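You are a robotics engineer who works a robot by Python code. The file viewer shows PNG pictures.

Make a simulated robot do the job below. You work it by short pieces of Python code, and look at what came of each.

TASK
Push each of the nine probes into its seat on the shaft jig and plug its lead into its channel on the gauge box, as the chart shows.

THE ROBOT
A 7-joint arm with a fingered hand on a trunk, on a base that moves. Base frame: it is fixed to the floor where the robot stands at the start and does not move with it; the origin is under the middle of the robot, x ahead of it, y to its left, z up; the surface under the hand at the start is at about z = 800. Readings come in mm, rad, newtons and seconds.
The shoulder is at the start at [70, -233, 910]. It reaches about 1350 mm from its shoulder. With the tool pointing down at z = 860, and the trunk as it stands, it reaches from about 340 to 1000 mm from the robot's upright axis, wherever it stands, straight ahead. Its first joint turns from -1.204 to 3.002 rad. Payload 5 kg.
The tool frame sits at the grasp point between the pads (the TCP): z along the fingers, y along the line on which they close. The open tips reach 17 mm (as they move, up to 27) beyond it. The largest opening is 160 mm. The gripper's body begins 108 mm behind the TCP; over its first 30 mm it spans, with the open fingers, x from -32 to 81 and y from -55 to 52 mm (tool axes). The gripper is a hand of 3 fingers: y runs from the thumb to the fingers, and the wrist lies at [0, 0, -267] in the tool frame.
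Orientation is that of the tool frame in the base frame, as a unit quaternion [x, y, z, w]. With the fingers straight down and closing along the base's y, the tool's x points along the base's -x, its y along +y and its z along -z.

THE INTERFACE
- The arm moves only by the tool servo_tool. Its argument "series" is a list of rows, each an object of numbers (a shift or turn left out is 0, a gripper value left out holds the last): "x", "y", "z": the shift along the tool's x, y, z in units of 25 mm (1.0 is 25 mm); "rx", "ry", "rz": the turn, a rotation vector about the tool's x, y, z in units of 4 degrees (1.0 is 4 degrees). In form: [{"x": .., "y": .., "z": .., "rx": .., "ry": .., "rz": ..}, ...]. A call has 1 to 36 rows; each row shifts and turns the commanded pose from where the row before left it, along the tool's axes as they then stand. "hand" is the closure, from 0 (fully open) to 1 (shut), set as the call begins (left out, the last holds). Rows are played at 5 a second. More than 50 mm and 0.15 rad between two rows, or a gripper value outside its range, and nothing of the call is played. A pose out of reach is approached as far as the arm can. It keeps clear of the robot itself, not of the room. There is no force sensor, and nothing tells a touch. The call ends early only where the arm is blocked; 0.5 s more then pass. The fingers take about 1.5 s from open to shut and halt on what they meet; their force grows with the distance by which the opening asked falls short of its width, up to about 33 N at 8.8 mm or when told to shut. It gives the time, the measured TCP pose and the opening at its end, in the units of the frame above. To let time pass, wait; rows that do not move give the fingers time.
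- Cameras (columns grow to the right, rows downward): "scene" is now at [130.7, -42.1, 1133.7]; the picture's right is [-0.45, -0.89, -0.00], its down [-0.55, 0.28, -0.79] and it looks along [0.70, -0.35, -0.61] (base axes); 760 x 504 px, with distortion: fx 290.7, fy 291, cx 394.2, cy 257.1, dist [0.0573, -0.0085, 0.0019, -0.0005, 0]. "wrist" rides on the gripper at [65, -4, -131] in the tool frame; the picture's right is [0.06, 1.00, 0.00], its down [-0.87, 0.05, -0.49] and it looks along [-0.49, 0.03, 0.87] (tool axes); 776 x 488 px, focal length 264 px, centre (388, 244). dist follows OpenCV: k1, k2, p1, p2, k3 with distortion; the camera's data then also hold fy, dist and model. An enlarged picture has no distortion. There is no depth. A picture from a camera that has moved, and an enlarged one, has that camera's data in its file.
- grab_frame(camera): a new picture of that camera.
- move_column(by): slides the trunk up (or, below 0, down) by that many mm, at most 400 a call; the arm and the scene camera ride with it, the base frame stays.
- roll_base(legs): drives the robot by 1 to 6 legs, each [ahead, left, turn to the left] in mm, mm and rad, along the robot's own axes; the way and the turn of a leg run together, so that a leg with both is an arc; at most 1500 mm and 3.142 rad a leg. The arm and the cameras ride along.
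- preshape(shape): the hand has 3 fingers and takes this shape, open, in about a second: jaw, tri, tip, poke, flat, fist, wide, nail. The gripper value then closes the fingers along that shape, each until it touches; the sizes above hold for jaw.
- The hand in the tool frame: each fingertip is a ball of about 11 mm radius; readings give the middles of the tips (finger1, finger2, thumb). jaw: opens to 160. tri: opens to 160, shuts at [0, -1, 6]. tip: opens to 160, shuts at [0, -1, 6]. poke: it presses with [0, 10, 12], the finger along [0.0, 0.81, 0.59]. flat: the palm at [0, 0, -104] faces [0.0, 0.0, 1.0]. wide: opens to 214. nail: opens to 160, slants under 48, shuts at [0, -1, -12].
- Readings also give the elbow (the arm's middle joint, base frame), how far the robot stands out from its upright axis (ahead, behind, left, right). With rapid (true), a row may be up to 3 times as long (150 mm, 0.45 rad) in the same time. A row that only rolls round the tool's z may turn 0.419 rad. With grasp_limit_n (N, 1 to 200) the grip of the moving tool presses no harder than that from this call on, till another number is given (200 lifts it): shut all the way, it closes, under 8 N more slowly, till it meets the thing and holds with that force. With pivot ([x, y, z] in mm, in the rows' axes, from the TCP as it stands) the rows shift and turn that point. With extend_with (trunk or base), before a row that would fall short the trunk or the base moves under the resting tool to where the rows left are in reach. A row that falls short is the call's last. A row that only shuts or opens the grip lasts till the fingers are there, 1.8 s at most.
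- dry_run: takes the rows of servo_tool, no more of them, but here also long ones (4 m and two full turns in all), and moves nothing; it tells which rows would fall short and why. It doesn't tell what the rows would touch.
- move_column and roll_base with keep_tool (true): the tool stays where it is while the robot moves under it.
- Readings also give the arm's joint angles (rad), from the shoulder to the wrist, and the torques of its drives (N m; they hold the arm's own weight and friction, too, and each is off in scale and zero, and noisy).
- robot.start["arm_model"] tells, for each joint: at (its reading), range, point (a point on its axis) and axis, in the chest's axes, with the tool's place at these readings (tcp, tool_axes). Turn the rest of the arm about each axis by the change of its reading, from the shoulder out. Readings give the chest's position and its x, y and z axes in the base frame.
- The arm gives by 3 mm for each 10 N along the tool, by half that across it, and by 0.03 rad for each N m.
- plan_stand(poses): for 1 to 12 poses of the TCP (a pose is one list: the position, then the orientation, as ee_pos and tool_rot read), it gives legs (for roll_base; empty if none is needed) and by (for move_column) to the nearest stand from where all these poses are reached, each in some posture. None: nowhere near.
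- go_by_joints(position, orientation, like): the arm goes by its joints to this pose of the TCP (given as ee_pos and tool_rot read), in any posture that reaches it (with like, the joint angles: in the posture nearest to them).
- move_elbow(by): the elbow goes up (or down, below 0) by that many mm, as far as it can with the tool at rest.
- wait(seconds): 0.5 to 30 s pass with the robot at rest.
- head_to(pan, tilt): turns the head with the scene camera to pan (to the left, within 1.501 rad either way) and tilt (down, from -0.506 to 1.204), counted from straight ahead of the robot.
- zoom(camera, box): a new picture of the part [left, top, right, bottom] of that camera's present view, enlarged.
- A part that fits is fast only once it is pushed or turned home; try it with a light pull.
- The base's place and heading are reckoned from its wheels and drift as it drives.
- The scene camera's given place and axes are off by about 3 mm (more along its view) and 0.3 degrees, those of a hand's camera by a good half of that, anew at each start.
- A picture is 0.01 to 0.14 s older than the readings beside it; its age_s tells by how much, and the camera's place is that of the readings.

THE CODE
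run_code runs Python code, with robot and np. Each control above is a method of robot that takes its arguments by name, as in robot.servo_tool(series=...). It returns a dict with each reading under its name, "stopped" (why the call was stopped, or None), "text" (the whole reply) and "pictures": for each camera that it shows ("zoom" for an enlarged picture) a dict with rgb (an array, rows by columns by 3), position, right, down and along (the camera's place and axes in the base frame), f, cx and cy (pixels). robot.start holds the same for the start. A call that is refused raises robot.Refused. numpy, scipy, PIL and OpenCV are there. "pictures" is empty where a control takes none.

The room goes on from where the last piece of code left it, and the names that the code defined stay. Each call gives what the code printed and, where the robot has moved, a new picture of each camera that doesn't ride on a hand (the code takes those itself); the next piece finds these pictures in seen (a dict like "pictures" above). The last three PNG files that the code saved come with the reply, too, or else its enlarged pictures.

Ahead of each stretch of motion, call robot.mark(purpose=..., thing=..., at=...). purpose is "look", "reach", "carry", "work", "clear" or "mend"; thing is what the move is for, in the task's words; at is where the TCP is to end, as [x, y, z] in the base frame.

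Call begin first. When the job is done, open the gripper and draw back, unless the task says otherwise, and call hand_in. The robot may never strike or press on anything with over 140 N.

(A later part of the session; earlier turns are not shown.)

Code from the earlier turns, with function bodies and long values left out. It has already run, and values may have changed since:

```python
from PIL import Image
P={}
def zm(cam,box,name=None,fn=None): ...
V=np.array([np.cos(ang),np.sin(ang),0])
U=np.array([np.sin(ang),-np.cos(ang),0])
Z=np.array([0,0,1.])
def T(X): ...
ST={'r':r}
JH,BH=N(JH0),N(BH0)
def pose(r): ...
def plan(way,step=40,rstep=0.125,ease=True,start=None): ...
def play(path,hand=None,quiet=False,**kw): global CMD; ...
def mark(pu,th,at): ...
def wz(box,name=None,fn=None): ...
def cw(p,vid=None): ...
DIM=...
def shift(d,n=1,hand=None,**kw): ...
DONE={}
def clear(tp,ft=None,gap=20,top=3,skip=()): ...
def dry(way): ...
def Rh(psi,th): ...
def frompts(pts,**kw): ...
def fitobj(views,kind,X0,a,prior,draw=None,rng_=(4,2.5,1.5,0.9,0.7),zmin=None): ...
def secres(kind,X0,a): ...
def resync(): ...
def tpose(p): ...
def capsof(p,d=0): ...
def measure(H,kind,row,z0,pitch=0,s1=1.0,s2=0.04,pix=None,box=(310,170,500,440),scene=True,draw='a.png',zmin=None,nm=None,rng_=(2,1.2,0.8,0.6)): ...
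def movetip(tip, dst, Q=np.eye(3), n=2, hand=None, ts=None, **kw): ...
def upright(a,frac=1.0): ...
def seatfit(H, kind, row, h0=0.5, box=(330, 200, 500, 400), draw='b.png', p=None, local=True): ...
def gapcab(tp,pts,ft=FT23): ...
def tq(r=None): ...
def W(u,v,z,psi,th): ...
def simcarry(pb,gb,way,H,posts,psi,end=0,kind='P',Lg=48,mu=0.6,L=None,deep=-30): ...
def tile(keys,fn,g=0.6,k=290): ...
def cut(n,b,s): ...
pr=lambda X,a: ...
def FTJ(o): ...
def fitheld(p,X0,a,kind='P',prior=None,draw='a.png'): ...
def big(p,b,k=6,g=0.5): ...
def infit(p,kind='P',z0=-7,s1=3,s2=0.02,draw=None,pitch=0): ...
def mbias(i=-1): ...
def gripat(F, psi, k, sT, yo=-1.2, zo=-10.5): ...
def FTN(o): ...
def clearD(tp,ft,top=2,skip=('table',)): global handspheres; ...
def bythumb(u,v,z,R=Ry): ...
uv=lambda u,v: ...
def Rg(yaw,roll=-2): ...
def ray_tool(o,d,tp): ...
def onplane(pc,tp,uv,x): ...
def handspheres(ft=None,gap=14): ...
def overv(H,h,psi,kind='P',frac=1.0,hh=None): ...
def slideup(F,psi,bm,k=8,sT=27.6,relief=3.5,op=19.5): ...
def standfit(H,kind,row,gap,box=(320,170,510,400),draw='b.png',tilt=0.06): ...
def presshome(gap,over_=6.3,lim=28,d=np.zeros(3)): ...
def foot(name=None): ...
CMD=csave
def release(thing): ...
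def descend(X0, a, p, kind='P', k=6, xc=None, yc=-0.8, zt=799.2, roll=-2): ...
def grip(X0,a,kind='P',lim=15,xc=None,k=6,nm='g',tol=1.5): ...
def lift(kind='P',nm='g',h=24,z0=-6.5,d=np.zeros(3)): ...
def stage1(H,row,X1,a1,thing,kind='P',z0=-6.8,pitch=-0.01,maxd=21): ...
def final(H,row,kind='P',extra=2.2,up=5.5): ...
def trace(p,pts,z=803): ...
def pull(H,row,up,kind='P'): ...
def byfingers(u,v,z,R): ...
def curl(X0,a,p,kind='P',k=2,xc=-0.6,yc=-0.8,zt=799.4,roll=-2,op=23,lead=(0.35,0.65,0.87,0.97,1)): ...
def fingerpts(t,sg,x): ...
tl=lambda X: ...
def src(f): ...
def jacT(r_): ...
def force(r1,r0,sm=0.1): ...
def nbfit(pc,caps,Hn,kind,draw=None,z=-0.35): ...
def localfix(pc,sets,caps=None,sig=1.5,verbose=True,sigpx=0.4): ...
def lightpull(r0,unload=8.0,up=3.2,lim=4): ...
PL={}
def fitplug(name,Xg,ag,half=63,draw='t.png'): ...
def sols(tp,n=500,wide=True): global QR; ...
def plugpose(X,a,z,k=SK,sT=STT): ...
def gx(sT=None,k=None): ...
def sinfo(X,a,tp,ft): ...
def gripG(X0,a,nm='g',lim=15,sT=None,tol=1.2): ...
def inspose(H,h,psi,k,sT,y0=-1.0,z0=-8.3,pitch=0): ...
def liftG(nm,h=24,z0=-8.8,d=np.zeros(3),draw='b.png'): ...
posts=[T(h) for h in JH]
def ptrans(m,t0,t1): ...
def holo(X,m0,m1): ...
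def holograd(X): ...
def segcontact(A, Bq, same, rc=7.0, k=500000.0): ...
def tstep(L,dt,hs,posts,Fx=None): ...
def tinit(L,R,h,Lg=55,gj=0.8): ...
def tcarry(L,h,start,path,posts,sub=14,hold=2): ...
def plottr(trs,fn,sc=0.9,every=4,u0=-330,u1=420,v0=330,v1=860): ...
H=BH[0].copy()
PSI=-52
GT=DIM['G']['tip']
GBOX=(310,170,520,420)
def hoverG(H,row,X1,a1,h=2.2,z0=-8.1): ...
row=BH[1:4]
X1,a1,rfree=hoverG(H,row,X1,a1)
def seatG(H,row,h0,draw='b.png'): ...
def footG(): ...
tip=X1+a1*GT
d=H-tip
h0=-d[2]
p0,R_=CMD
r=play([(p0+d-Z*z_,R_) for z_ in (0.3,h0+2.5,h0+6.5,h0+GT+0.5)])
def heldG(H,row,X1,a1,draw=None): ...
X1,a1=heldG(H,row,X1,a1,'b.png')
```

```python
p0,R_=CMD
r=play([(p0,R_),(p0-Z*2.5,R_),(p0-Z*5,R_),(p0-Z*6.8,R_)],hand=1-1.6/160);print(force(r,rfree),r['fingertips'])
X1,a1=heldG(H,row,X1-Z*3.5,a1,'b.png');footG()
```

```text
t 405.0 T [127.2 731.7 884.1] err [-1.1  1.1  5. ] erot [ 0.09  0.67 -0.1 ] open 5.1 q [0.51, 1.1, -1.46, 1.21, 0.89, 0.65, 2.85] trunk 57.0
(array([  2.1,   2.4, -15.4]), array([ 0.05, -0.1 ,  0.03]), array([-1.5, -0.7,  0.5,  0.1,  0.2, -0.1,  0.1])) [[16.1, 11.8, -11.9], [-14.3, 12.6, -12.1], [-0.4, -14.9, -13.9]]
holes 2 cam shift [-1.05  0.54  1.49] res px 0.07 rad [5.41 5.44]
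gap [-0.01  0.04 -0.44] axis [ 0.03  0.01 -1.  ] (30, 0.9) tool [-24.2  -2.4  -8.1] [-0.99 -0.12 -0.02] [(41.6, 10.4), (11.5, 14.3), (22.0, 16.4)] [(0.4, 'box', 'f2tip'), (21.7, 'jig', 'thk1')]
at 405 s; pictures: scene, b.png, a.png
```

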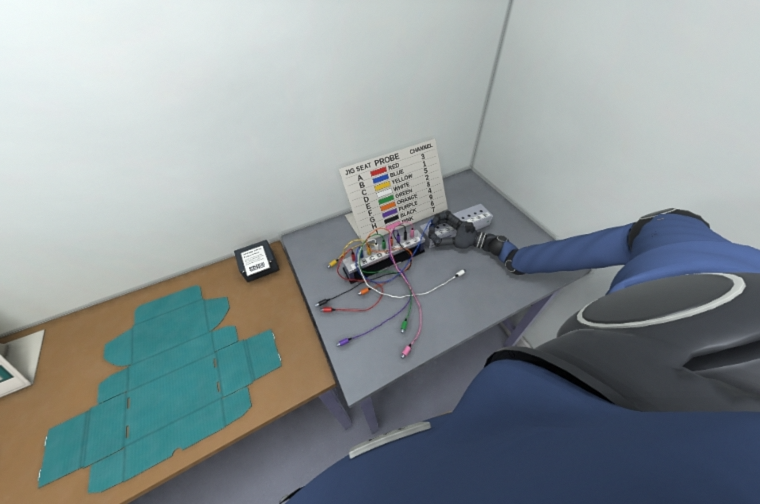

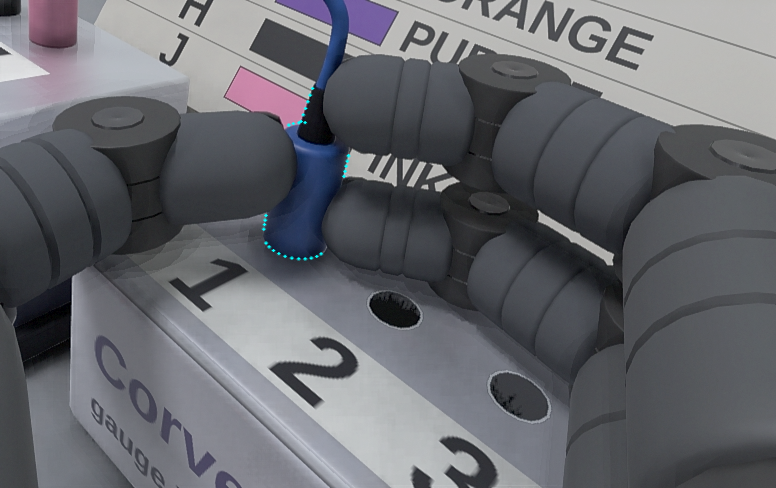

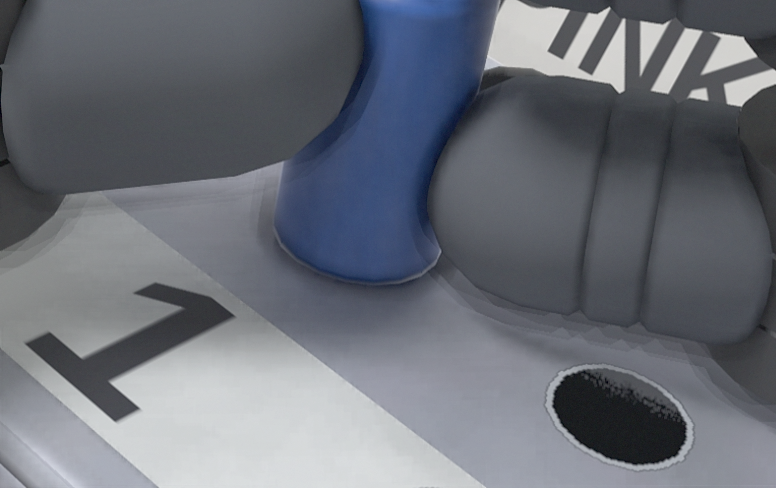

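```python
def pullG(rfree,want=4.0):
    F=-force(ST['r'],rfree)[0][2];up=F/2.25+want/3.3;p0,R_=CMD
    r=play([(p0+Z*up*0.6,R_),(p0+Z*up,R_)]);f=force(r,rfree)[0];print('pull',f)
    if f[2]<1.8: r=shift(Z*(want-f[2])/3.0);f=force(r,rfree)[0];print('pull',f)
    return f
f=pullG(rfree);X1,a1=heldG(H,row,X1,a1);footG()
```

```text
t 405.6 T [127.4 731.6 884.5] err [-0.9  1.  -2.6] erot [-0.06  0.58  0.05] open 5.0 q [0.51, 1.11, -1.46, 1.22, 0.88, 0.64, 2.85] trunk 57.0
pull [ 2.4 -0.5  5.5]
holes 2 cam shift [-0.28 -0.01 -0.19] res px 0.05 rad [5.52 5.55]
gap [-0.02  0.03 -0.5 ] axis [ 0.03  0.01 -1.  ] (31, 0.87) tool [-24.4  -2.4  -7.9] [-0.99 -0.12 -0.01] [(41.8, 10.4), (11.7, 14.4), (21.8, 16.6)] [(0.5, 'box', 'f2tip'), (21.3, 'jig', 'thk1')]
at 406 s; pictures: scene, a.png
```

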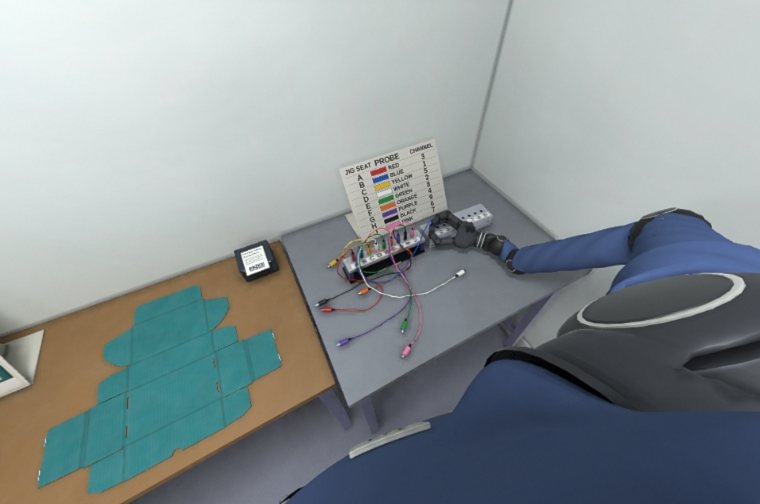

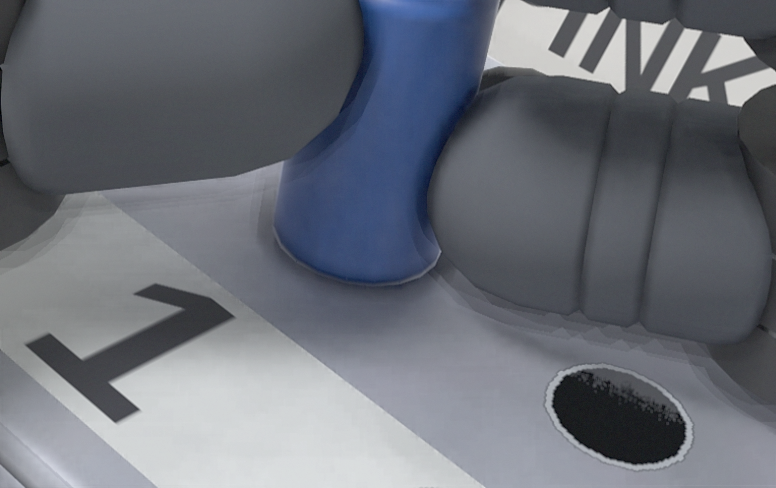

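```python
DONE['1']=(H.copy(),'G')
def releaseG(thing,op=23):
    p0,R_=CMD;zt_=R_[:,2].copy();zt_[2]=0;zt_/=np.linalg.norm(zt_)
    w=[(p0-Z*1.0,R_),(p0-Z*1.0,R_),(p0-zt_*6+Z*1,R_),(p0-zt_*20+Z*6,R_),(p0-zt_*38+Z*20,R_)]
    mark('clear',thing,w[-1][0]);return play(w,hand=1-op/160,grasp_limit_n=200)
r=releaseG('plug of the blue lead')
p=wz((320,180,480,330));pc,dw=localfix(cw(p),[(row,5.65)],capsof(p),sig=1.5)
pr=lambda X,a:np.r_[(X-H)[:2]/0.3,a[:2]/0.05];X1,a1,q=fitobj([(pc,capsof(p,dw))],'G',H,-Z,pr,'a.png',rng_=(2.5,1.5,0.9,0.6),zmin=H[2]-0.6);print(T(X1-H),T(a1),q,secres('G',X1,a1))
im=fitplug('white',*PL['white'],draw='b.png')
```

```text
t 407.1 T [151.2 700.6 906.4] err [-0.5 -0.1 -0.7] erot [-0.01  0.52 -0.19] open 23.8 q [0.47, 1.18, -1.44, 1.28, 0.9, 0.65, 2.86] trunk 57.0
holes 2 cam shift [-1.73 -0.25  0.87] res px 0.16 rad [5.62 5.62]
[ 0.02  0.06 -0.7 ] [-0.   -0.01 -1.  ] (70, 0.89) {'ring0': 0.12, 'ring1': -0.06, 'sec0': -0.2, 'sec2': 0.16}
white centre [135.  525.5 808.3] yaw 7.6 (90, 0.74) {'ring0': 0.02, 'ring1': 0.45, 'ring2': -0.05, 'sec0': -0.22, 'sec1': -0.17, 'sec2': 0.16}
at 407 s; pictures: scene, a.png, b.png
```

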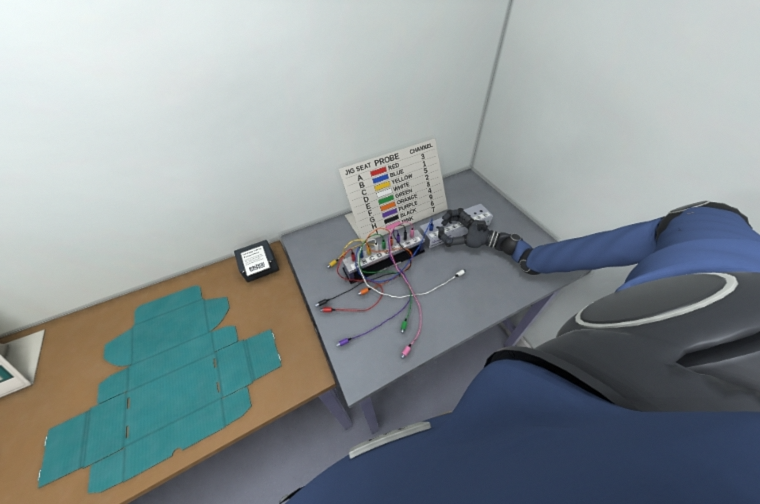

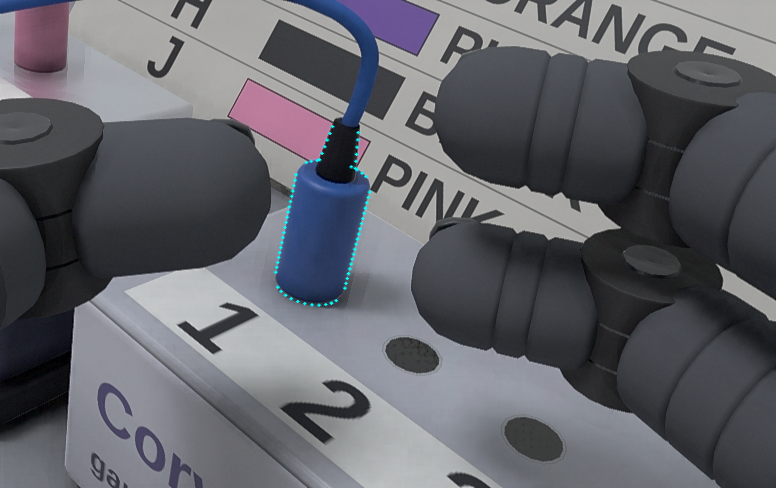

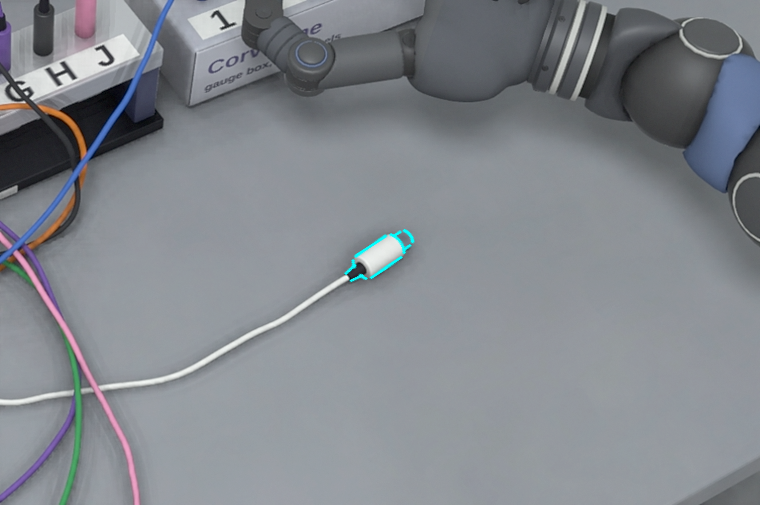

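```python
SK=10;STT=26.6
Xg,ag=PL['white'];g=plugpose(Xg,ag,799.0,SK,STT);hv=plugpose(Xg,ag,829,SK,STT)
way=[W(168,655,932,-42,72),W(145,570,905,-8,28),(hv[0]+Z*28+U*2+V*8,Rh(13,4)),hv]
path=plan(way,rstep=0.14);print(len(path),dry(path));print([clear(x,FTN(24),top=1)[0] for x in path])
mark('reach','plug of the white lead',g[0])
r=play(path)
p=wz((290,150,520,350),'hov');Xg,ag=fitheld(p,Xg,ag,'G')
```

```text
17 every row is in reach
fingertips at the last pose, as now bent (base frame): [[475.0, -279.0, 842.0], [474.0, -309.0, 842.0], [428.0, -292.0, 841.0]]
[(28.6, 'box', 'f2tip'), (37.8, 'box', 'f2tip'), (47.3, 'box', 'f2tip'), (53.1, 'box', 'f2k1'), (57.4, 'box', 'f2k1'), (61.2, 'box', 'f2k1'), (64.4, 'box', 'f2k1'), (67.1, 'box', 'f2k1'), (69.4, 'box', 'f2k1'), (71.6, 'box', 'f2k1'), (73.8, 'box', 'f2k1'), (77.3, 'box', 'f2k1'), (79.8, 'box', 'f2k1'), (80.6, 'table', 'f2d'), (64.3, 'table', 'f1tip'), (44.2, 'table', 'f1tip'), (30.8, 'table', 'f1tip')]
t 410.9 T [120.5 526.7 829.3] err [-2.7  1.8  0.3] erot [-0.02  0.64 -0.26] open 23.7 q [1.13, 1.29, -1.72, 1.86, -1.0, -0.28, 1.76] trunk 57.0
centre in tool [-13.78  -4.82  19.81] [-0.98 -0.17 -0.01] tcp [120.7 526.6 828.3] (81, 0.91) {'ring0': -0.08, 'ring1': 0.45, 'ring2': -0.05, 'sec0': -0.05, 'sec1': 0.02, 'sec2': -0.02}
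at 411 s; pictures: scene, a.png
```

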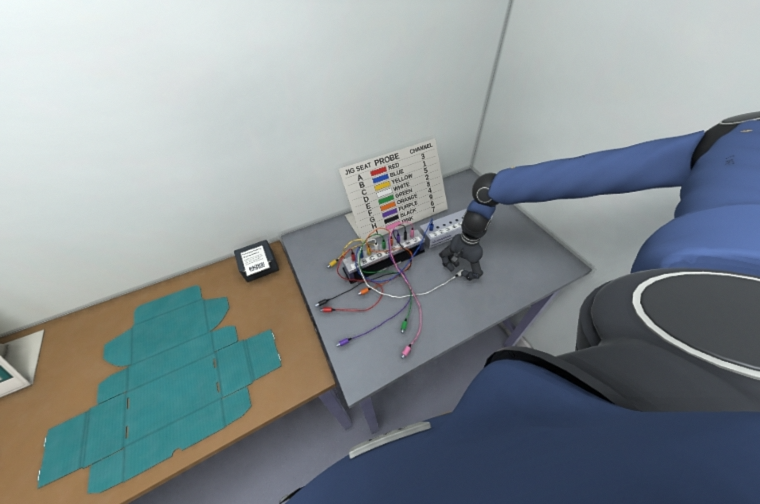

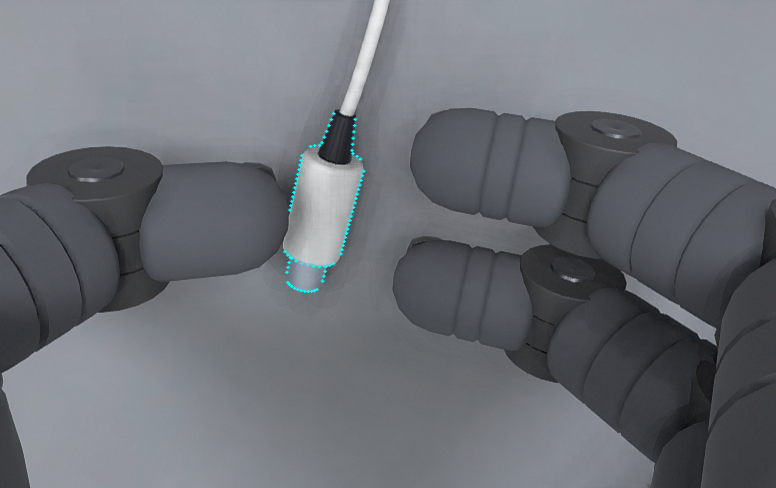

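```python
def gx(sT=None,k=None):
    sT=STT if sT is None else sT;k=np.radians(SK if k is None else k);d=DIM['G']['L']/2-sT;return d*np.cos(k),0.2+d*np.sin(k)
def gripG(X0,a,nm='g',op=3.6,tol=0.9):
    p=wz((310,150,500,340),nm+'a');X0,a=fitheld(p,X0,a,'G',draw=None);L=DIM['G']['L'];c=ST['h'][0]-ST['h'][1]*L/2;xc,yc=gx();pt,Rt=tpose(p);rA=ST['r']
    p0,R_=CMD;dx=c[0]-xc;dy=c[1]-yc;d=R_[:,0]*(dx if abs(dx)>tol else 0)+R_[:,1]*(dy if abs(dy)>1.5 else 0);dz=np.clip(798.6-(pt[2]+pose(rA)[0][2])/2,-2.5,0)
    r=play([(p0+d+Z*dz,R_)]*3,hand=1-op/160,grasp_limit_n=200);print(T(d).round(1),round(dz,1),r['fingertips'],force(r,rA)[0])
    p=wz((310,150,500,340),nm+'b');pt,Rt=tpose(p);C=X0-a*L/2;C=C+Rt[:,1]*(-1.3-(C-pt)@Rt[:,1])
    X0,a=fitheld(p,C+a*L/2,a,'G',draw=None);print('s,r of tips',sinfo(X0,a,(pt,Rt),r['fingertips']));tile([nm+'a',nm+'b'],'a.png');return X0,a
r=descend(Xg,ag,p,'G',k=SK,xc=gx()[0],yc=gx()[1],zt=799.3)
Xg,ag=gripG(Xg,ag,'wh')
if -0.25<ST['h'][1][1]<-0.07:
    mark('carry','plug of the white lead to channel 2',BH[1]+Z*45);Xg,ag=liftG('wh')
```

```text
descend [  2.2  -1.5 -29.5] [-0.  -0.5 -0.1]
t 412.7 T [124.1 522.5 798.9] err [-1.4 -0.8 -0.6] erot [ 0.08  0.48 -0.15] open 23.7 q [1.11, 1.26, -1.76, 1.83, -0.95, -0.29, 1.74] trunk 57.0
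centre in tool [-13.11  -0.31  -8.44] [-0.98 -0.18 -0.01] tcp [123.5 523.1 799.9] (88, 0.97) {'ring0': 0.01, 'ring1': 0.01, 'ring2': -0.01, 'sec0': -0.02, 'sec1': 0.08, 'sec2': 0.0}
t 413.8 T [124.  524.5 798.1] err [-2.  -0.6 -0.7] erot [ 0.08  0.48 -0.15] open 9.0 q [1.11, 1.26, -1.76, 1.82, -0.95, -0.29, 1.74] trunk 57.0
[0.6 1.9 0.1] -0.8 [[14.4, 12.4, -11.8], [-15.2, 13.5, -12.2], [0.2, -16.8, -14.5]] [ 0.2  0.5 -0. ]
centre in tool [-12.75  -1.78  -9.74] [-0.98 -0.18 -0.01] tcp [123.9 525.8 798.6] (55, 1.0) {'ring0': 0.04, 'ring1': 0.06, 'ring2': -0.11, 'sec0': -0.02, 'sec1': 0.02}
s,r of tips [(43.6, 9.4), (14.7, 15.7), (24.4, 17.8)]
t 414.9 T [124.1 527.2 823.6] err [-1.9  2.1  0.8] erot [ 0.23  0.53 -0.07] open 6.5 q [1.13, 1.28, -1.74, 1.85, -0.99, -0.29, 1.75] trunk 57.0
[[15.0, 12.7, -10.8], [-14.3, 14.4, -11.1], [-0.1, -15.7, -13.8]]
centre in tool [-12.94  -1.59  -8.85] [-0.99 -0.17 -0.01] (59, 0.93) {'ring0': 0.01, 'ring1': -0.03, 'ring2': -0.01, 'sec0': -0.02, 'sec1': 0.09} px [329.3 276.2]
[(44.3, 9.6), (15.8, 16.1), (24.6, 16.8)]
at 415 s; pictures: scene, a.png, b.png
```

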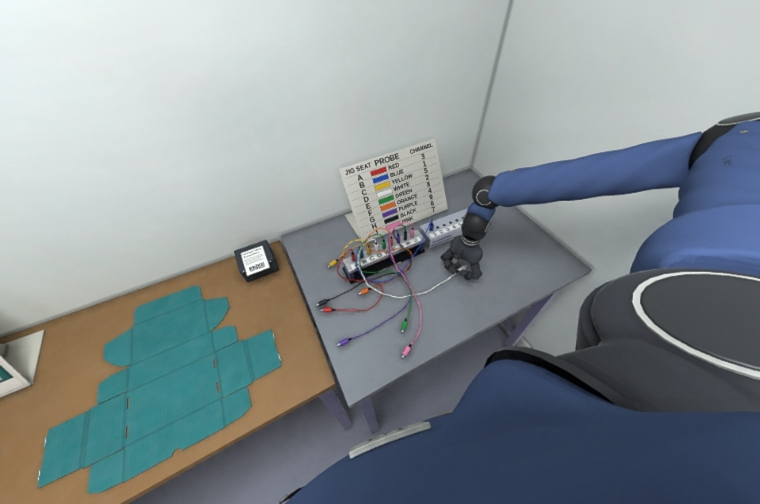

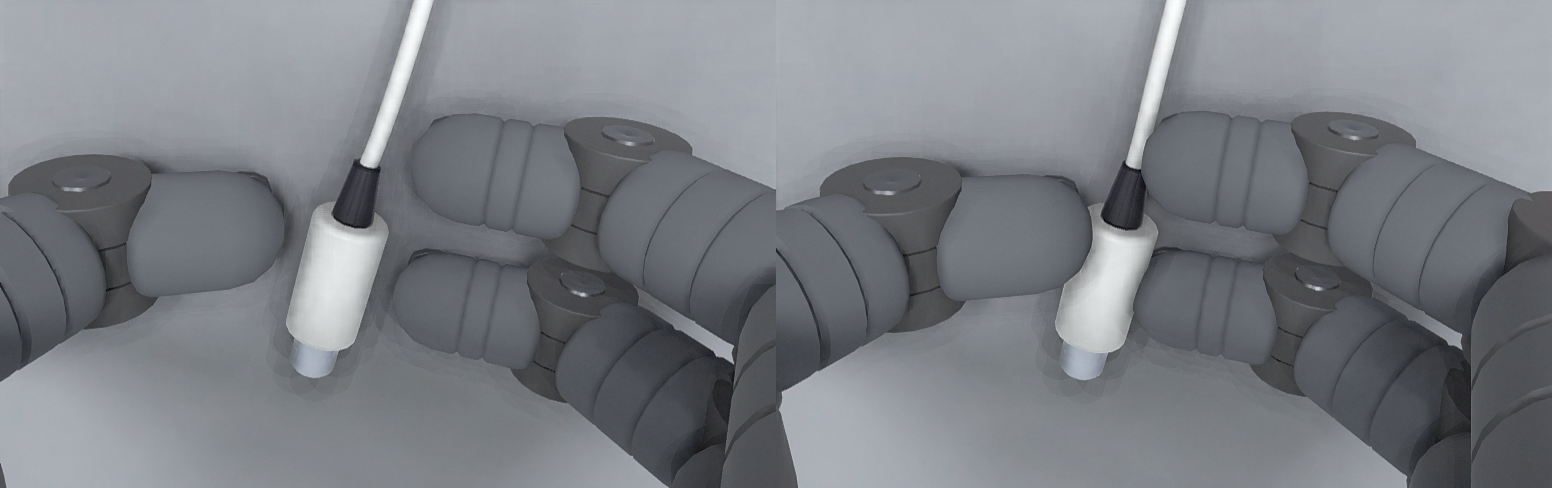

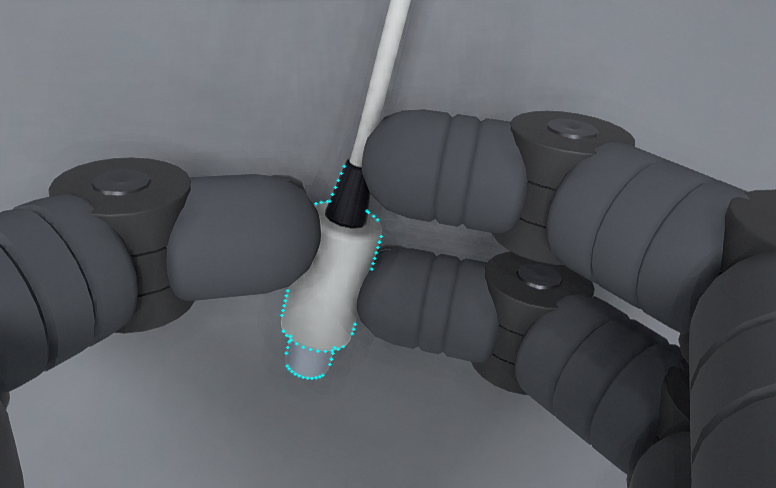

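```python
H=BH[1].copy()
wp=trace(P['all4'],[(557,297),(500,332),(440,362),(380,374),(320,377),(260,360),(222,335)]);print(wp.round().tolist())
arch=[(-110,721,927),(-116,719,944),(-145,708,945),(-185,685,895),(-195,660,835)]
def mklead(pts,seat,Lg=55):
    L=frompts(pts,Lg=Lg);L.m[[0,1]]=20;L.clamp(0,T(JH[seat])+Z*47,-Z);tcarry(L,ST['h'],tuple(CMD),[tuple(CMD)],posts,hold=4);tinit(L,CMD[1],ST['h']);return L
def tryways(L0,ways,fn='a.png',**kw):
    trs=[]
    for k,w_ in ways.items():
        L=L0.copy();path=plan(w_,rstep=0.146);tr=tcarry(L,ST['h'],tuple(CMD),path,posts,sub=10);trs.append(tr)
        print(k,len(path),'twist',np.degrees(tr[-1][2]).round(),'hand gap',[round(t[3]) for t in tr[-12:]],'ten',round(max(t[4] for t in tr),1),min(clear(x,FTN(6),top=1)[0] for x in path[2:-1]))
    plottr(trs,fn,**kw)
Lw=mklead(arch+[tuple(x) for x in wp[::-1]],3)
fin=[overv(H,40,PSI,'G'),overv(H,10,PSI,'G')]
ways={'a':[W(128,545,880,12,8),W(140,625,950,-15,42),W(150,712,965,-46,82)]+fin,
'b':[W(135,545,880,12,8),W(175,640,960,-12,38),W(178,735,985,-44,78)]+fin}
tryways(Lw,ways,every=3)
```

```text
[[114.0, 525.0, 803.0], [44.0, 519.0, 803.0], [-23.0, 519.0, 803.0], [-77.0, 535.0, 803.0], [-126.0, 558.0, 803.0], [-165.0, 601.0, 803.0], [-184.0, 642.0, 803.0]]
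len 578.0
a 18 twist 26.0 hand gap [50, 47, 44, 41, 38, 34, 30, 21, 19, 26, 27, 27] ten 9.0 (17.3, '1', 'thtip')
b 17 twist -24.0 hand gap [51, 48, 44, 41, 39, 35, 35, 36, 39, 42, 42, 42] ten 9.9 (17.3, '1', 'thtip')
at 415 s; pictures: a.png
```

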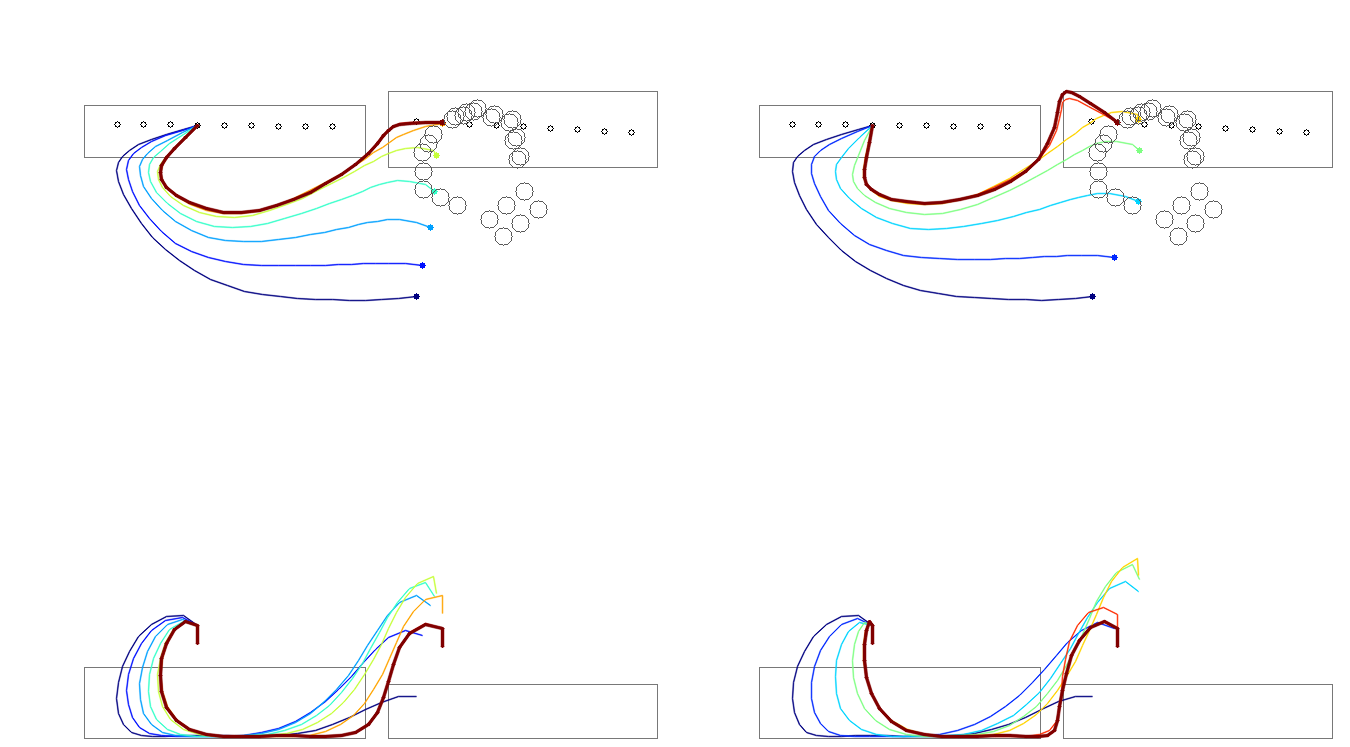

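```python
w_=[W(130,545,880,12,8),W(148,625,952,-15,42),W(157,712,965,-46,82)]+fin
path=plan(w_,rstep=0.146);print(len(path),dry(path))
mark('carry','plug of the white lead to channel 2',w_[-1][0])
r=play(path);rfree=r
row=BH[1:5]
pa=zm('scene',[320,200,500,330],'all4','c.png')
X1,a1=measure(H,'G',row,-8.3,pitch=0.0,s2=0.08,box=GBOX)
print(sinfo(X1,a1,ST['tp'],r['fingertips']))
```

```text
18 every row is in reach
fingertips at the last pose, as now bent (base frame): [[627.0, -408.0, 925.0], [629.0, -414.0, 895.0], [616.0, -384.0, 905.0]]
t 419.6 T [155.9 731.9 907.5] err [-0.4  1.8 -0.8] erot [-0.03  0.65 -0.12] open 5.3 q [0.43, 1.14, -1.31, 1.23, 0.8, 0.7, 2.82] trunk 57.0
holes 3 cam shift [-1.08 -1.36 -1.  ] res px 0.13 rad [5.68 5.69 5.68]
holes 2 cam shift [0.   0.22 0.16] res px 0.04 rad [5.42 5.44]
(52, 0.94) tool [-26.66  -4.2   -8.12] [-0.99 -0.16 -0.01] tip-hole [-3.36  1.12  9.42] axis [-0.  0. -1.] {'ring0': -0.09, 'ring2': -0.05, 'sec0': -0.15, 'sec1': 0.02}
(78, 0.86) tool [-26.86  -4.2   -7.86] [-0.99 -0.16 -0.02] tip-hole [-3.44  1.24  9.22] axis [ 0.   -0.01 -1.  ] {'ring0': 0.04, 'ring2': -0.12, 'sec0': -0.13, 'sec1': 0.02}
[(43.6, 9.4), (14.6, 15.7), (25.0, 17.6)]
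at 420 s; pictures: scene, c.png, a.png
```

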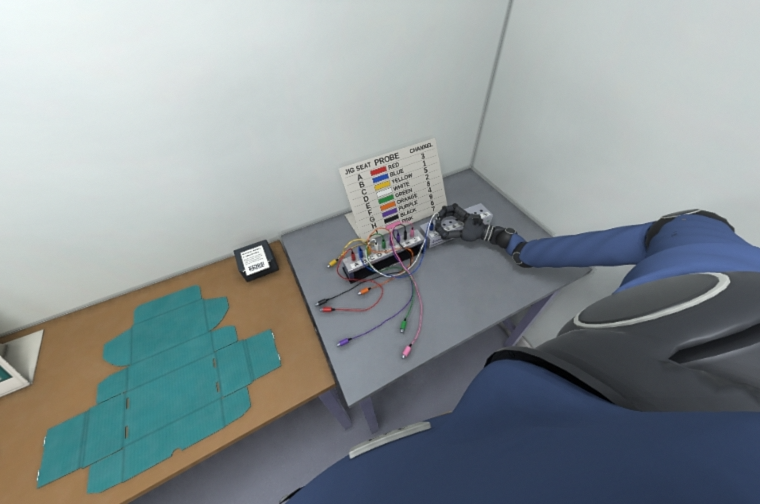

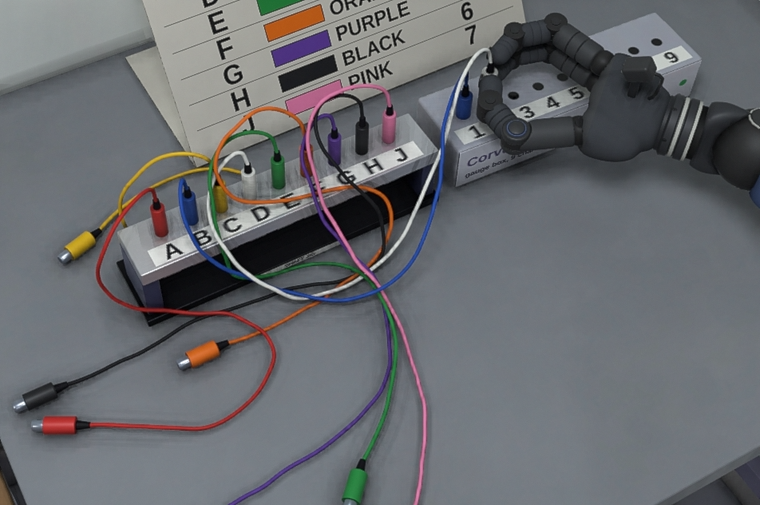

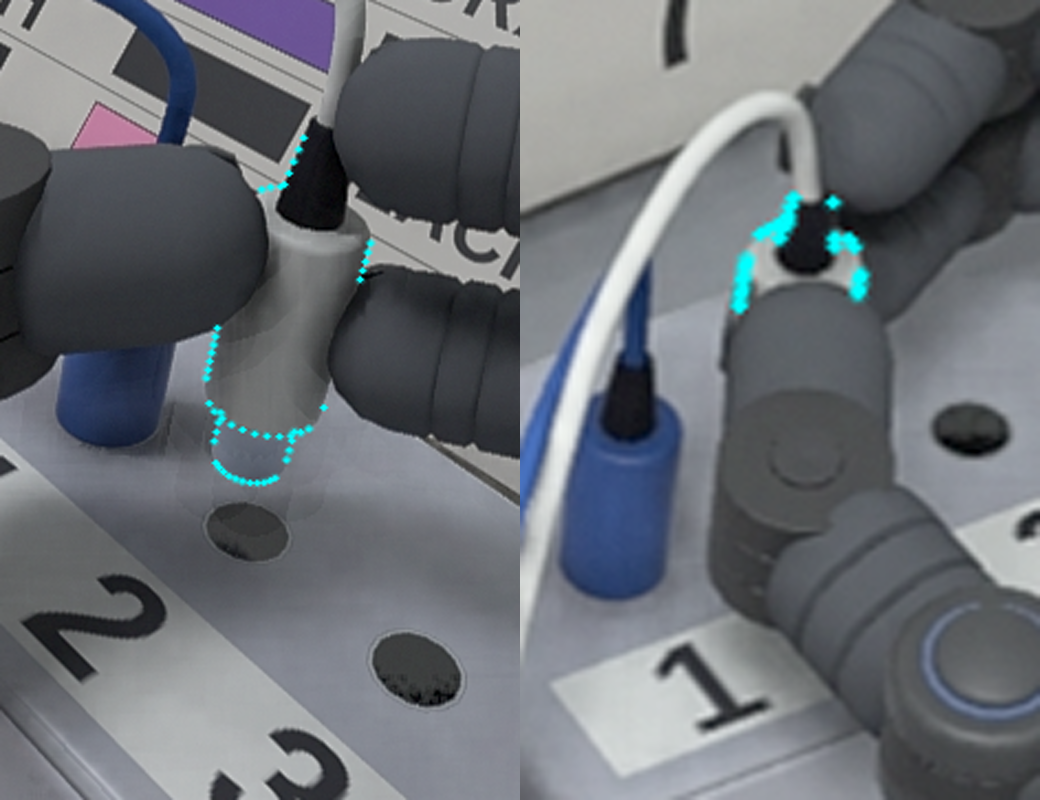

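```python
def pushG(H,row,X1,a1,thing,rfree,over_=6.0,hand=None):
    tip=X1+a1*GT;d=H-tip;h0=-d[2];d[2]=0;p0,R_=CMD
    assert np.linalg.norm(d)<2.0 and np.linalg.norm(a1[:2])<0.035 and h0>0.2,'off'
    mark('work',thing,ST['tp'][0]+d-Z*(h0+GT))
    r=play([(p0+d-Z*z_,R_) for z_ in (0.3,h0+2.5,h0+6.3,h0+GT-0.5,h0+GT+over_*0.5,h0+GT+over_)],hand=hand);print(force(r,rfree),r['fingertips'])
    X1,a1=heldG(H,row,H+Z*0.5,-Z,'b.png');footG();return X1,a1
row=BH[2:5]
X1,a1,rfree=hoverG(H,row,X1,a1,z0=-8.0)
X1,a1=pushG(H,row,X1,a1,'push plug of the white lead into channel 2',rfree,over_=6.3)
```

```text
t 420.5 T [158.7 729.2 902.3] err [-1.1  0.5  1. ] erot [-0.39  0.61 -0.03] open 5.4 q [0.42, 1.13, -1.3, 1.22, 0.81, 0.71, 2.82] trunk 57.0
holes 2 cam shift [-1.21 -0.4   0.1 ] res px 0.11 rad [5.59 5.6 ]
holes 2 cam shift [0.01 0.14 0.08] res px 0.13 rad [5.44 5.41]
(51, 0.92) tool [-26.9   -4.1   -7.98] [-0.99 -0.16 -0.01] tip-hole [ 0.11 -0.64  3.48] axis [ 0. -0. -1.] {'ring0': -0.08, 'ring2': -0.02, 'sec0': -0.13, 'sec1': 0.04}
(77, 0.81) tool [-27.01  -4.1   -7.83] [-0.99 -0.16 -0.02] tip-hole [ 0.05 -0.55  3.38] axis [ 0.01 -0.01 -1.  ] {'ring0': -0.06, 'ring2': -0.02, 'sec0': -0.12, 'sec1': 0.05}
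[(43.7, 9.4), (14.7, 15.6), (25.2, 17.6)]
t 422.1 T [159.  731.2 884.8] err [-0.7  1.9  3.6] erot [-0.17  0.54 -0.02] open 5.3 q [0.36, 1.09, -1.2, 1.17, 0.76, 0.76, 2.79] trunk 57.0
(array([  0.3,   1.7, -10.9]), array([-0.02,  0.  , -0.01]), array([-0.5, -0.9,  0.6, -0.8,  0.1,  0.1, -0. ])) [[14.9, 11.1, -11.5], [-14.9, 13.2, -11.5], [0.6, -16.5, -13.1]]
holes 2 cam shift [-0.15 -0.01  1.35] res px 0.11 rad [5.35 5.45]
gap [0.03 0.03 0.38] axis [ 0.01  0.   -1.  ] (32, 0.75) tool [-24.2  -3.7  -8.2] [-0.99 -0.15 -0.01] [(40.8, 9.6), (11.7, 15.7), (22.5, 17.2)] [(1.1, 'box', 'f2tip'), (5.9, '1', 'thtip')]
at 422 s; pictures: scene, b.png, a.png
```

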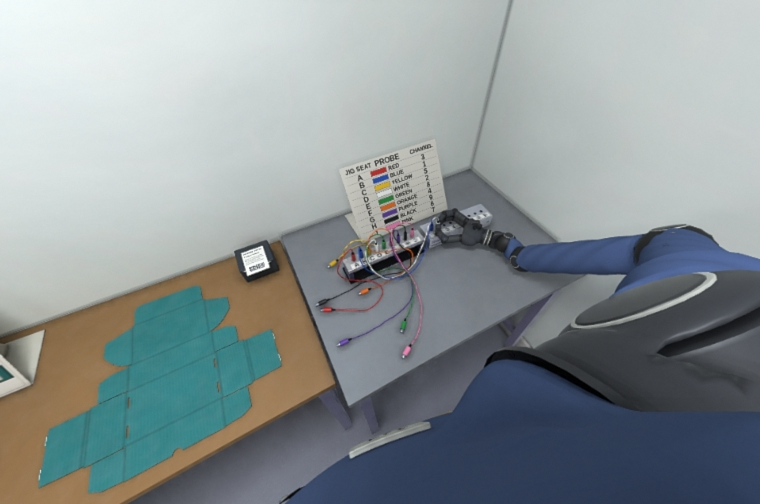

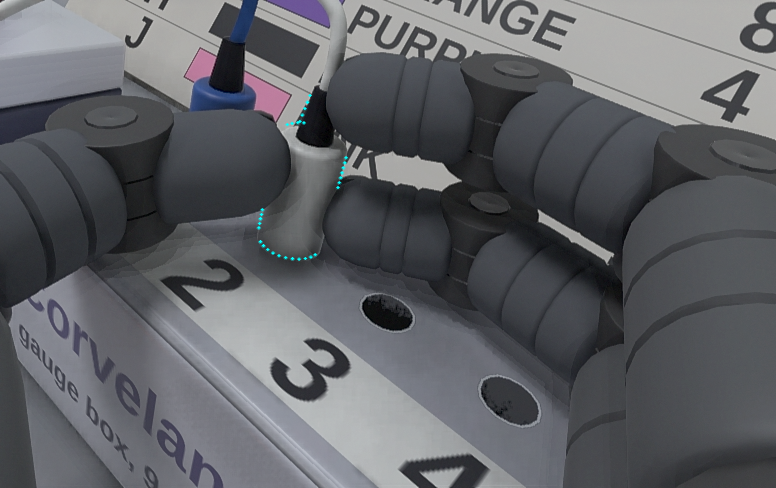

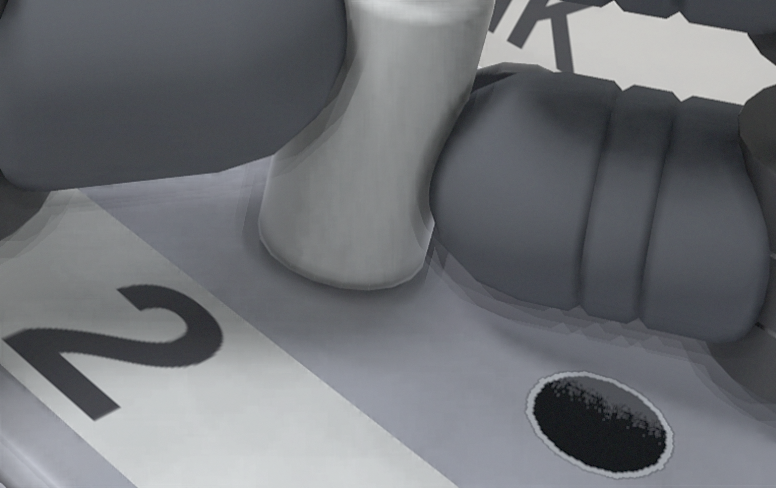

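```python
p0,R_=CMD
r=play([(p0,R_),(p0-Z*1.7,R_),(p0-Z*3.2,R_)],hand=1-0.4/160);print(force(r,rfree),r['fingertips'])
X1,a1=heldG(H,row,X1-Z*0.6,a1,'b.png');footG()
```

```text
t 423.0 T [159.6 730.1 881.7] err [-0.1  0.9  3.7] erot [-0.12  0.48 -0.1 ] open 5.8 q [0.36, 1.09, -1.2, 1.16, 0.76, 0.76, 2.79] trunk 57.0
(array([ -0.7,   3.6, -11.7]), array([-0.03,  0.01,  0.01]), array([-0.5, -0.8,  0.2, -0.5,  0.2, -0. , -0. ])) [[15.6, 12.2, -12.4], [-14.9, 13.2, -11.5], [0.6, -16.5, -13.1]]
holes 2 cam shift [-0.81  0.25  1.1 ] res px 0.33 rad [5.49 5.48]
gap [-0.04 -0.02  0.22] axis [ 0. -0. -1.] (29, 0.86) tool [-21.4  -3.7  -7.5] [-0.99 -0.16 -0.01] [(39.0, 11.2), (9.0, 16.2), (19.5, 17.2)] [(-1.8, 'box', 'f2tip'), (6.6, '1', 'thtip')]
at 423 s; pictures: scene, b.png, a.png
```

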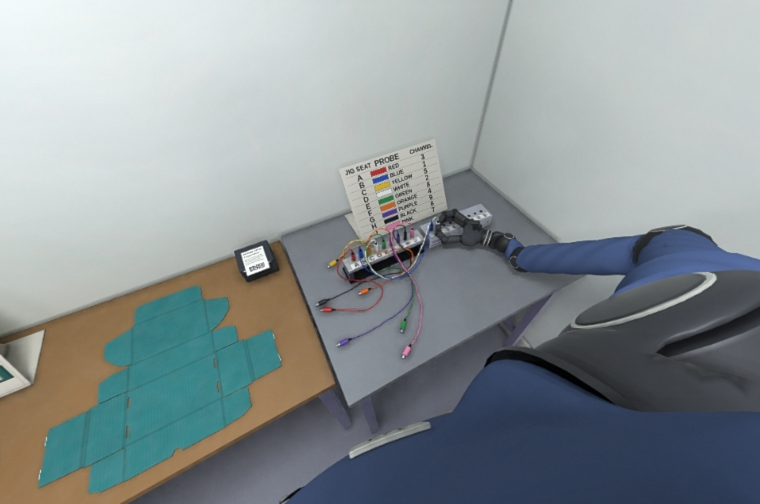

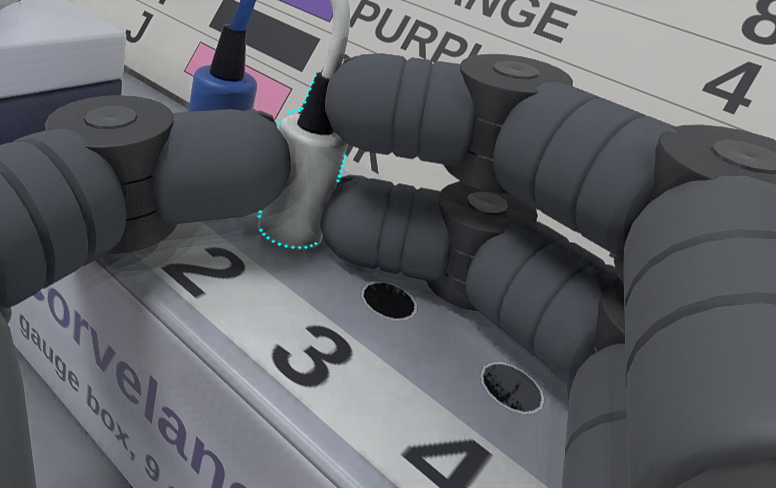

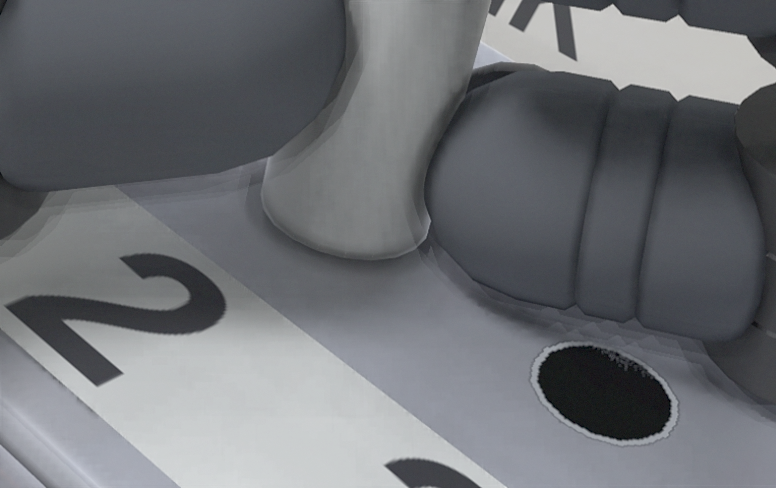

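```python
def heights(ids,row,box=(320,170,515,380),kind='G',HH=None,draw='b.png'):
    HH=BH if HH is None else HH
    p=wz(box);pc,dw=localfix(cw(p),[(row,5.65)],capsof(p),sig=1.5) if len(row) else (cw(p),0*Z);caps=capsof(p,dw);out=[]
    for i in ids:
        Hh=HH[i];pr=lambda X,a:np.r_[(X-Hh)[:2]/0.15,a[:2]/0.02]
        X_,a_,q=fitobj([(pc,caps)],kind,Hh-Z*0.2,-Z,pr,draw,rng_=(2,1.2,0.8,0.6),zmin=Hh[2]-1.2);print(i+1,T(X_-Hh).round(2),T(a_).round(3),q,secres(kind,X_,a_));out.append(X_[2]-Hh[2])
    return out
heights([0,1],row);heights([0,1],row,box=(335,185,475,330))
p=wz((345,265,415,310));Image.fromarray(np.clip((p['rgb']/255.)**0.8*330,0,255).astype(np.uint8)).save('a.png')
```

```text
holes 2 cam shift [-0.81  0.26  1.09] res px 0.32 rad [5.49 5.48]
1 [ 0.02  0.02 -0.63] [-0.01 -0.01 -1.  ] (31, 0.9) {'ring1': -0.01, 'sec0': -0.18, 'sec2': 0.1}
2 [-0.01 -0.01  0.24] [ 0.  0. -1.] (30, 0.9) {'ring0': 0.0, 'ring1': 0.35, 'sec0': -0.03}
holes 1 cam shift [-0.93  0.41  0.91] res px 0.01 rad [5.55]
1 [ 0.02  0.03 -0.77] [-0.01 -0.01 -1.  ] (28, 0.93) {'ring1': -0.01, 'sec0': -0.15, 'sec2': 0.14}
2 [-0.01 -0.    0.09] [ 0.  0. -1.] (30, 0.73) {'ring0': -0.04, 'sec0': -0.05}
at 423 s; pictures: b.png, a.png
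```

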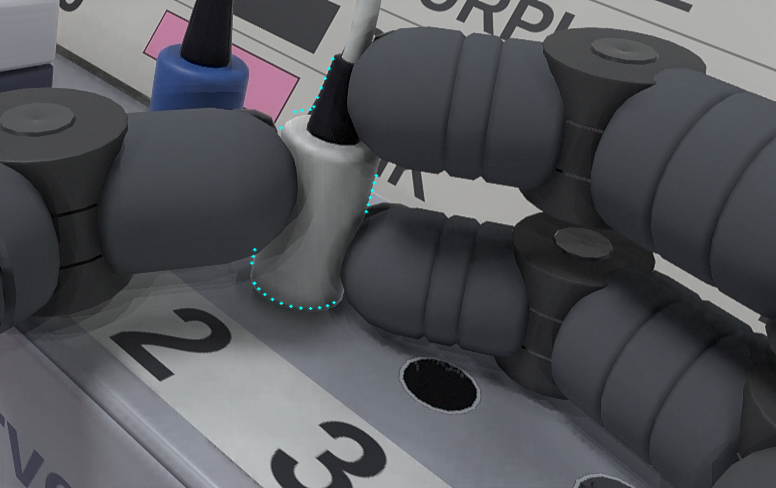

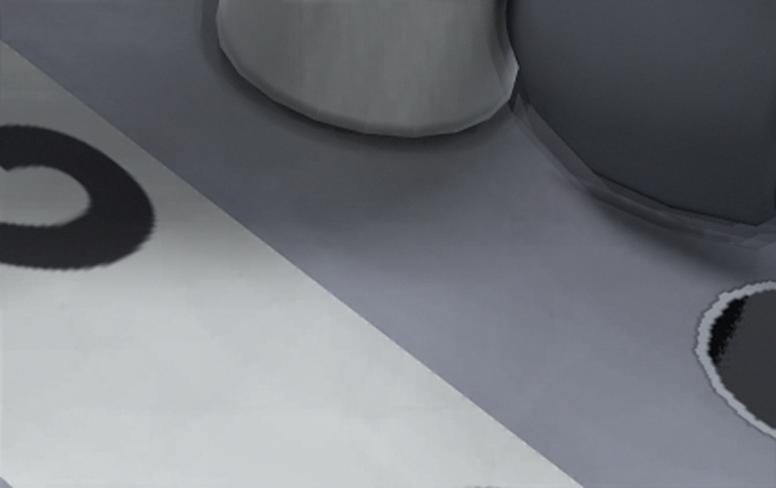

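```python
p0,R_=CMD
r=play([(p0+Z*3.6,R_),(p0+Z*4.5,R_),(p0+Z*7.2,R_)],hand=1-17/160);r0=r
X1,a1=heldG(H,row,X1,a1,'b.png')
```

```text
t 424.1 T [158.8 730.4 886.8] err [-1.   1.1  1.6] erot [-0.08  0.41 -0.18] open 17.3 q [0.36, 1.1, -1.2, 1.18, 0.76, 0.76, 2.78] trunk 57.0
holes 2 cam shift [-2.52  1.19 -0.7 ] res px 0.15 rad [5.54 5.64]
gap [-0.09 -0.   -0.09] axis [ 0.01 -0.01 -1.  ] (66, 0.74) tool [-24.8  -4.7  -8. ] [-0.99 -0.16 -0.03] [(43.1, 17.9), (13.5, 23.6), (21.5, 20.8)] [(2.5, 'box', 'f2tip'), (5.2, '1', 'thtip')]
at 424 s; pictures: scene, b.png
```

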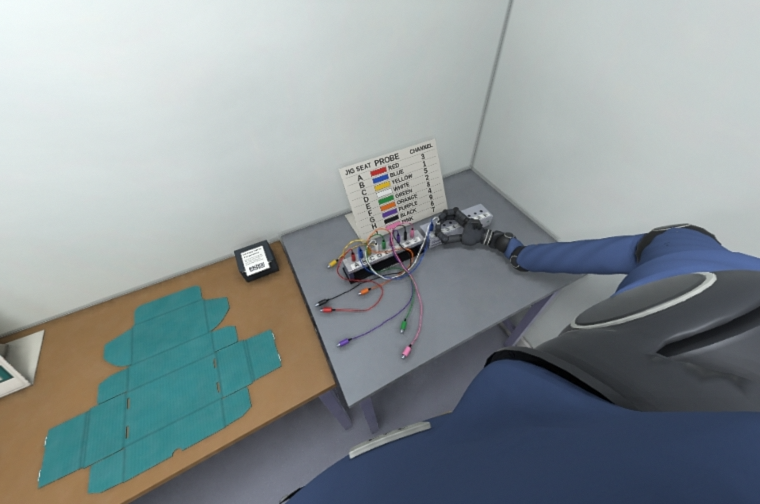

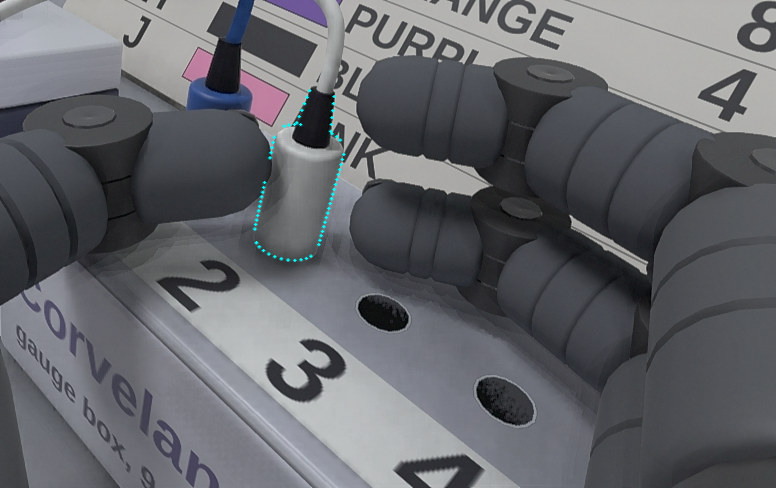

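```python
heights([0,1],row,draw=None)
p0,R_=CMD
r=play([(p0,R_)]*3+[(p0-Z*3,R_),(p0-Z*5.5,R_),(p0-Z*7.2,R_)],hand=1.0);print(force(r,r0),r['fingertips'])
X1,a1=heldG(H,row,X1-Z*0.3,a1,None);heights([0,1],row);footG()
```

```text
holes 2 cam shift [-2.53  1.23 -0.74] res px 0.15 rad [5.54 5.64]
1 [ 0.01  0.01 -0.75] [-0. -0. -1.] (27, 1.0) {'ring1': 0.03, 'sec0': -0.2, 'sec2': 0.17}
2 [-0.05 -0.01  0.06] [ 0.01  0.   -1.  ] (65, 0.77) {'ring0': -0.18, 'ring1': 0.47, 'sec0': -0.16, 'sec2': 0.1}
t 426.4 T [158.8 730.7 885.5] err [-1.   1.4  7.5] erot [ 0.21  0.39 -0.18] open 4.7 q [0.36, 1.08, -1.19, 1.16, 0.76, 0.77, 2.78] trunk 57.0
(array([  0.3,   6.9, -20.9]), array([ 0.02, -0.05,  0.03]), array([-1.8, -0.6,  1.1,  0.3,  0.1, -0.1,  0. ])) [[15.5, 10.8, -12.2], [-15.2, 11.8, -11.5], [-0.2, -17.0, -13.4]]
holes 2 cam shift [-0.9  -0.11  0.1 ] res px 0.24 rad [5.52 5.53]
gap [0.03 0.04 0.33] axis [ 0.02  0.   -1.  ] (27, 0.85) tool [-23.6  -4.3  -7.5] [-0.99 -0.15 -0.03] [(40.8, 10.7), (10.7, 15.2), (21.1, 17.4)] [(0.1, 'box', 'f2tip'), (7.0, '1', 'thtip')]
holes 2 cam shift [-0.9  -0.1   0.08] res px 0.27 rad [5.56 5.53]
1 [ 0.02  0.02 -0.58] [-0.01 -0.01 -1.  ] (28, 0.93) {'ring1': -0.0, 'sec0': -0.21, 'sec2': 0.12}
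2 [-0.01  0.    0.4 ] [ 0.01  0.01 -1.  ] (27, 0.78) {'ring0': -0.04, 'sec0': -0.27}
at 426 s; pictures: scene, b.png, a.png
```

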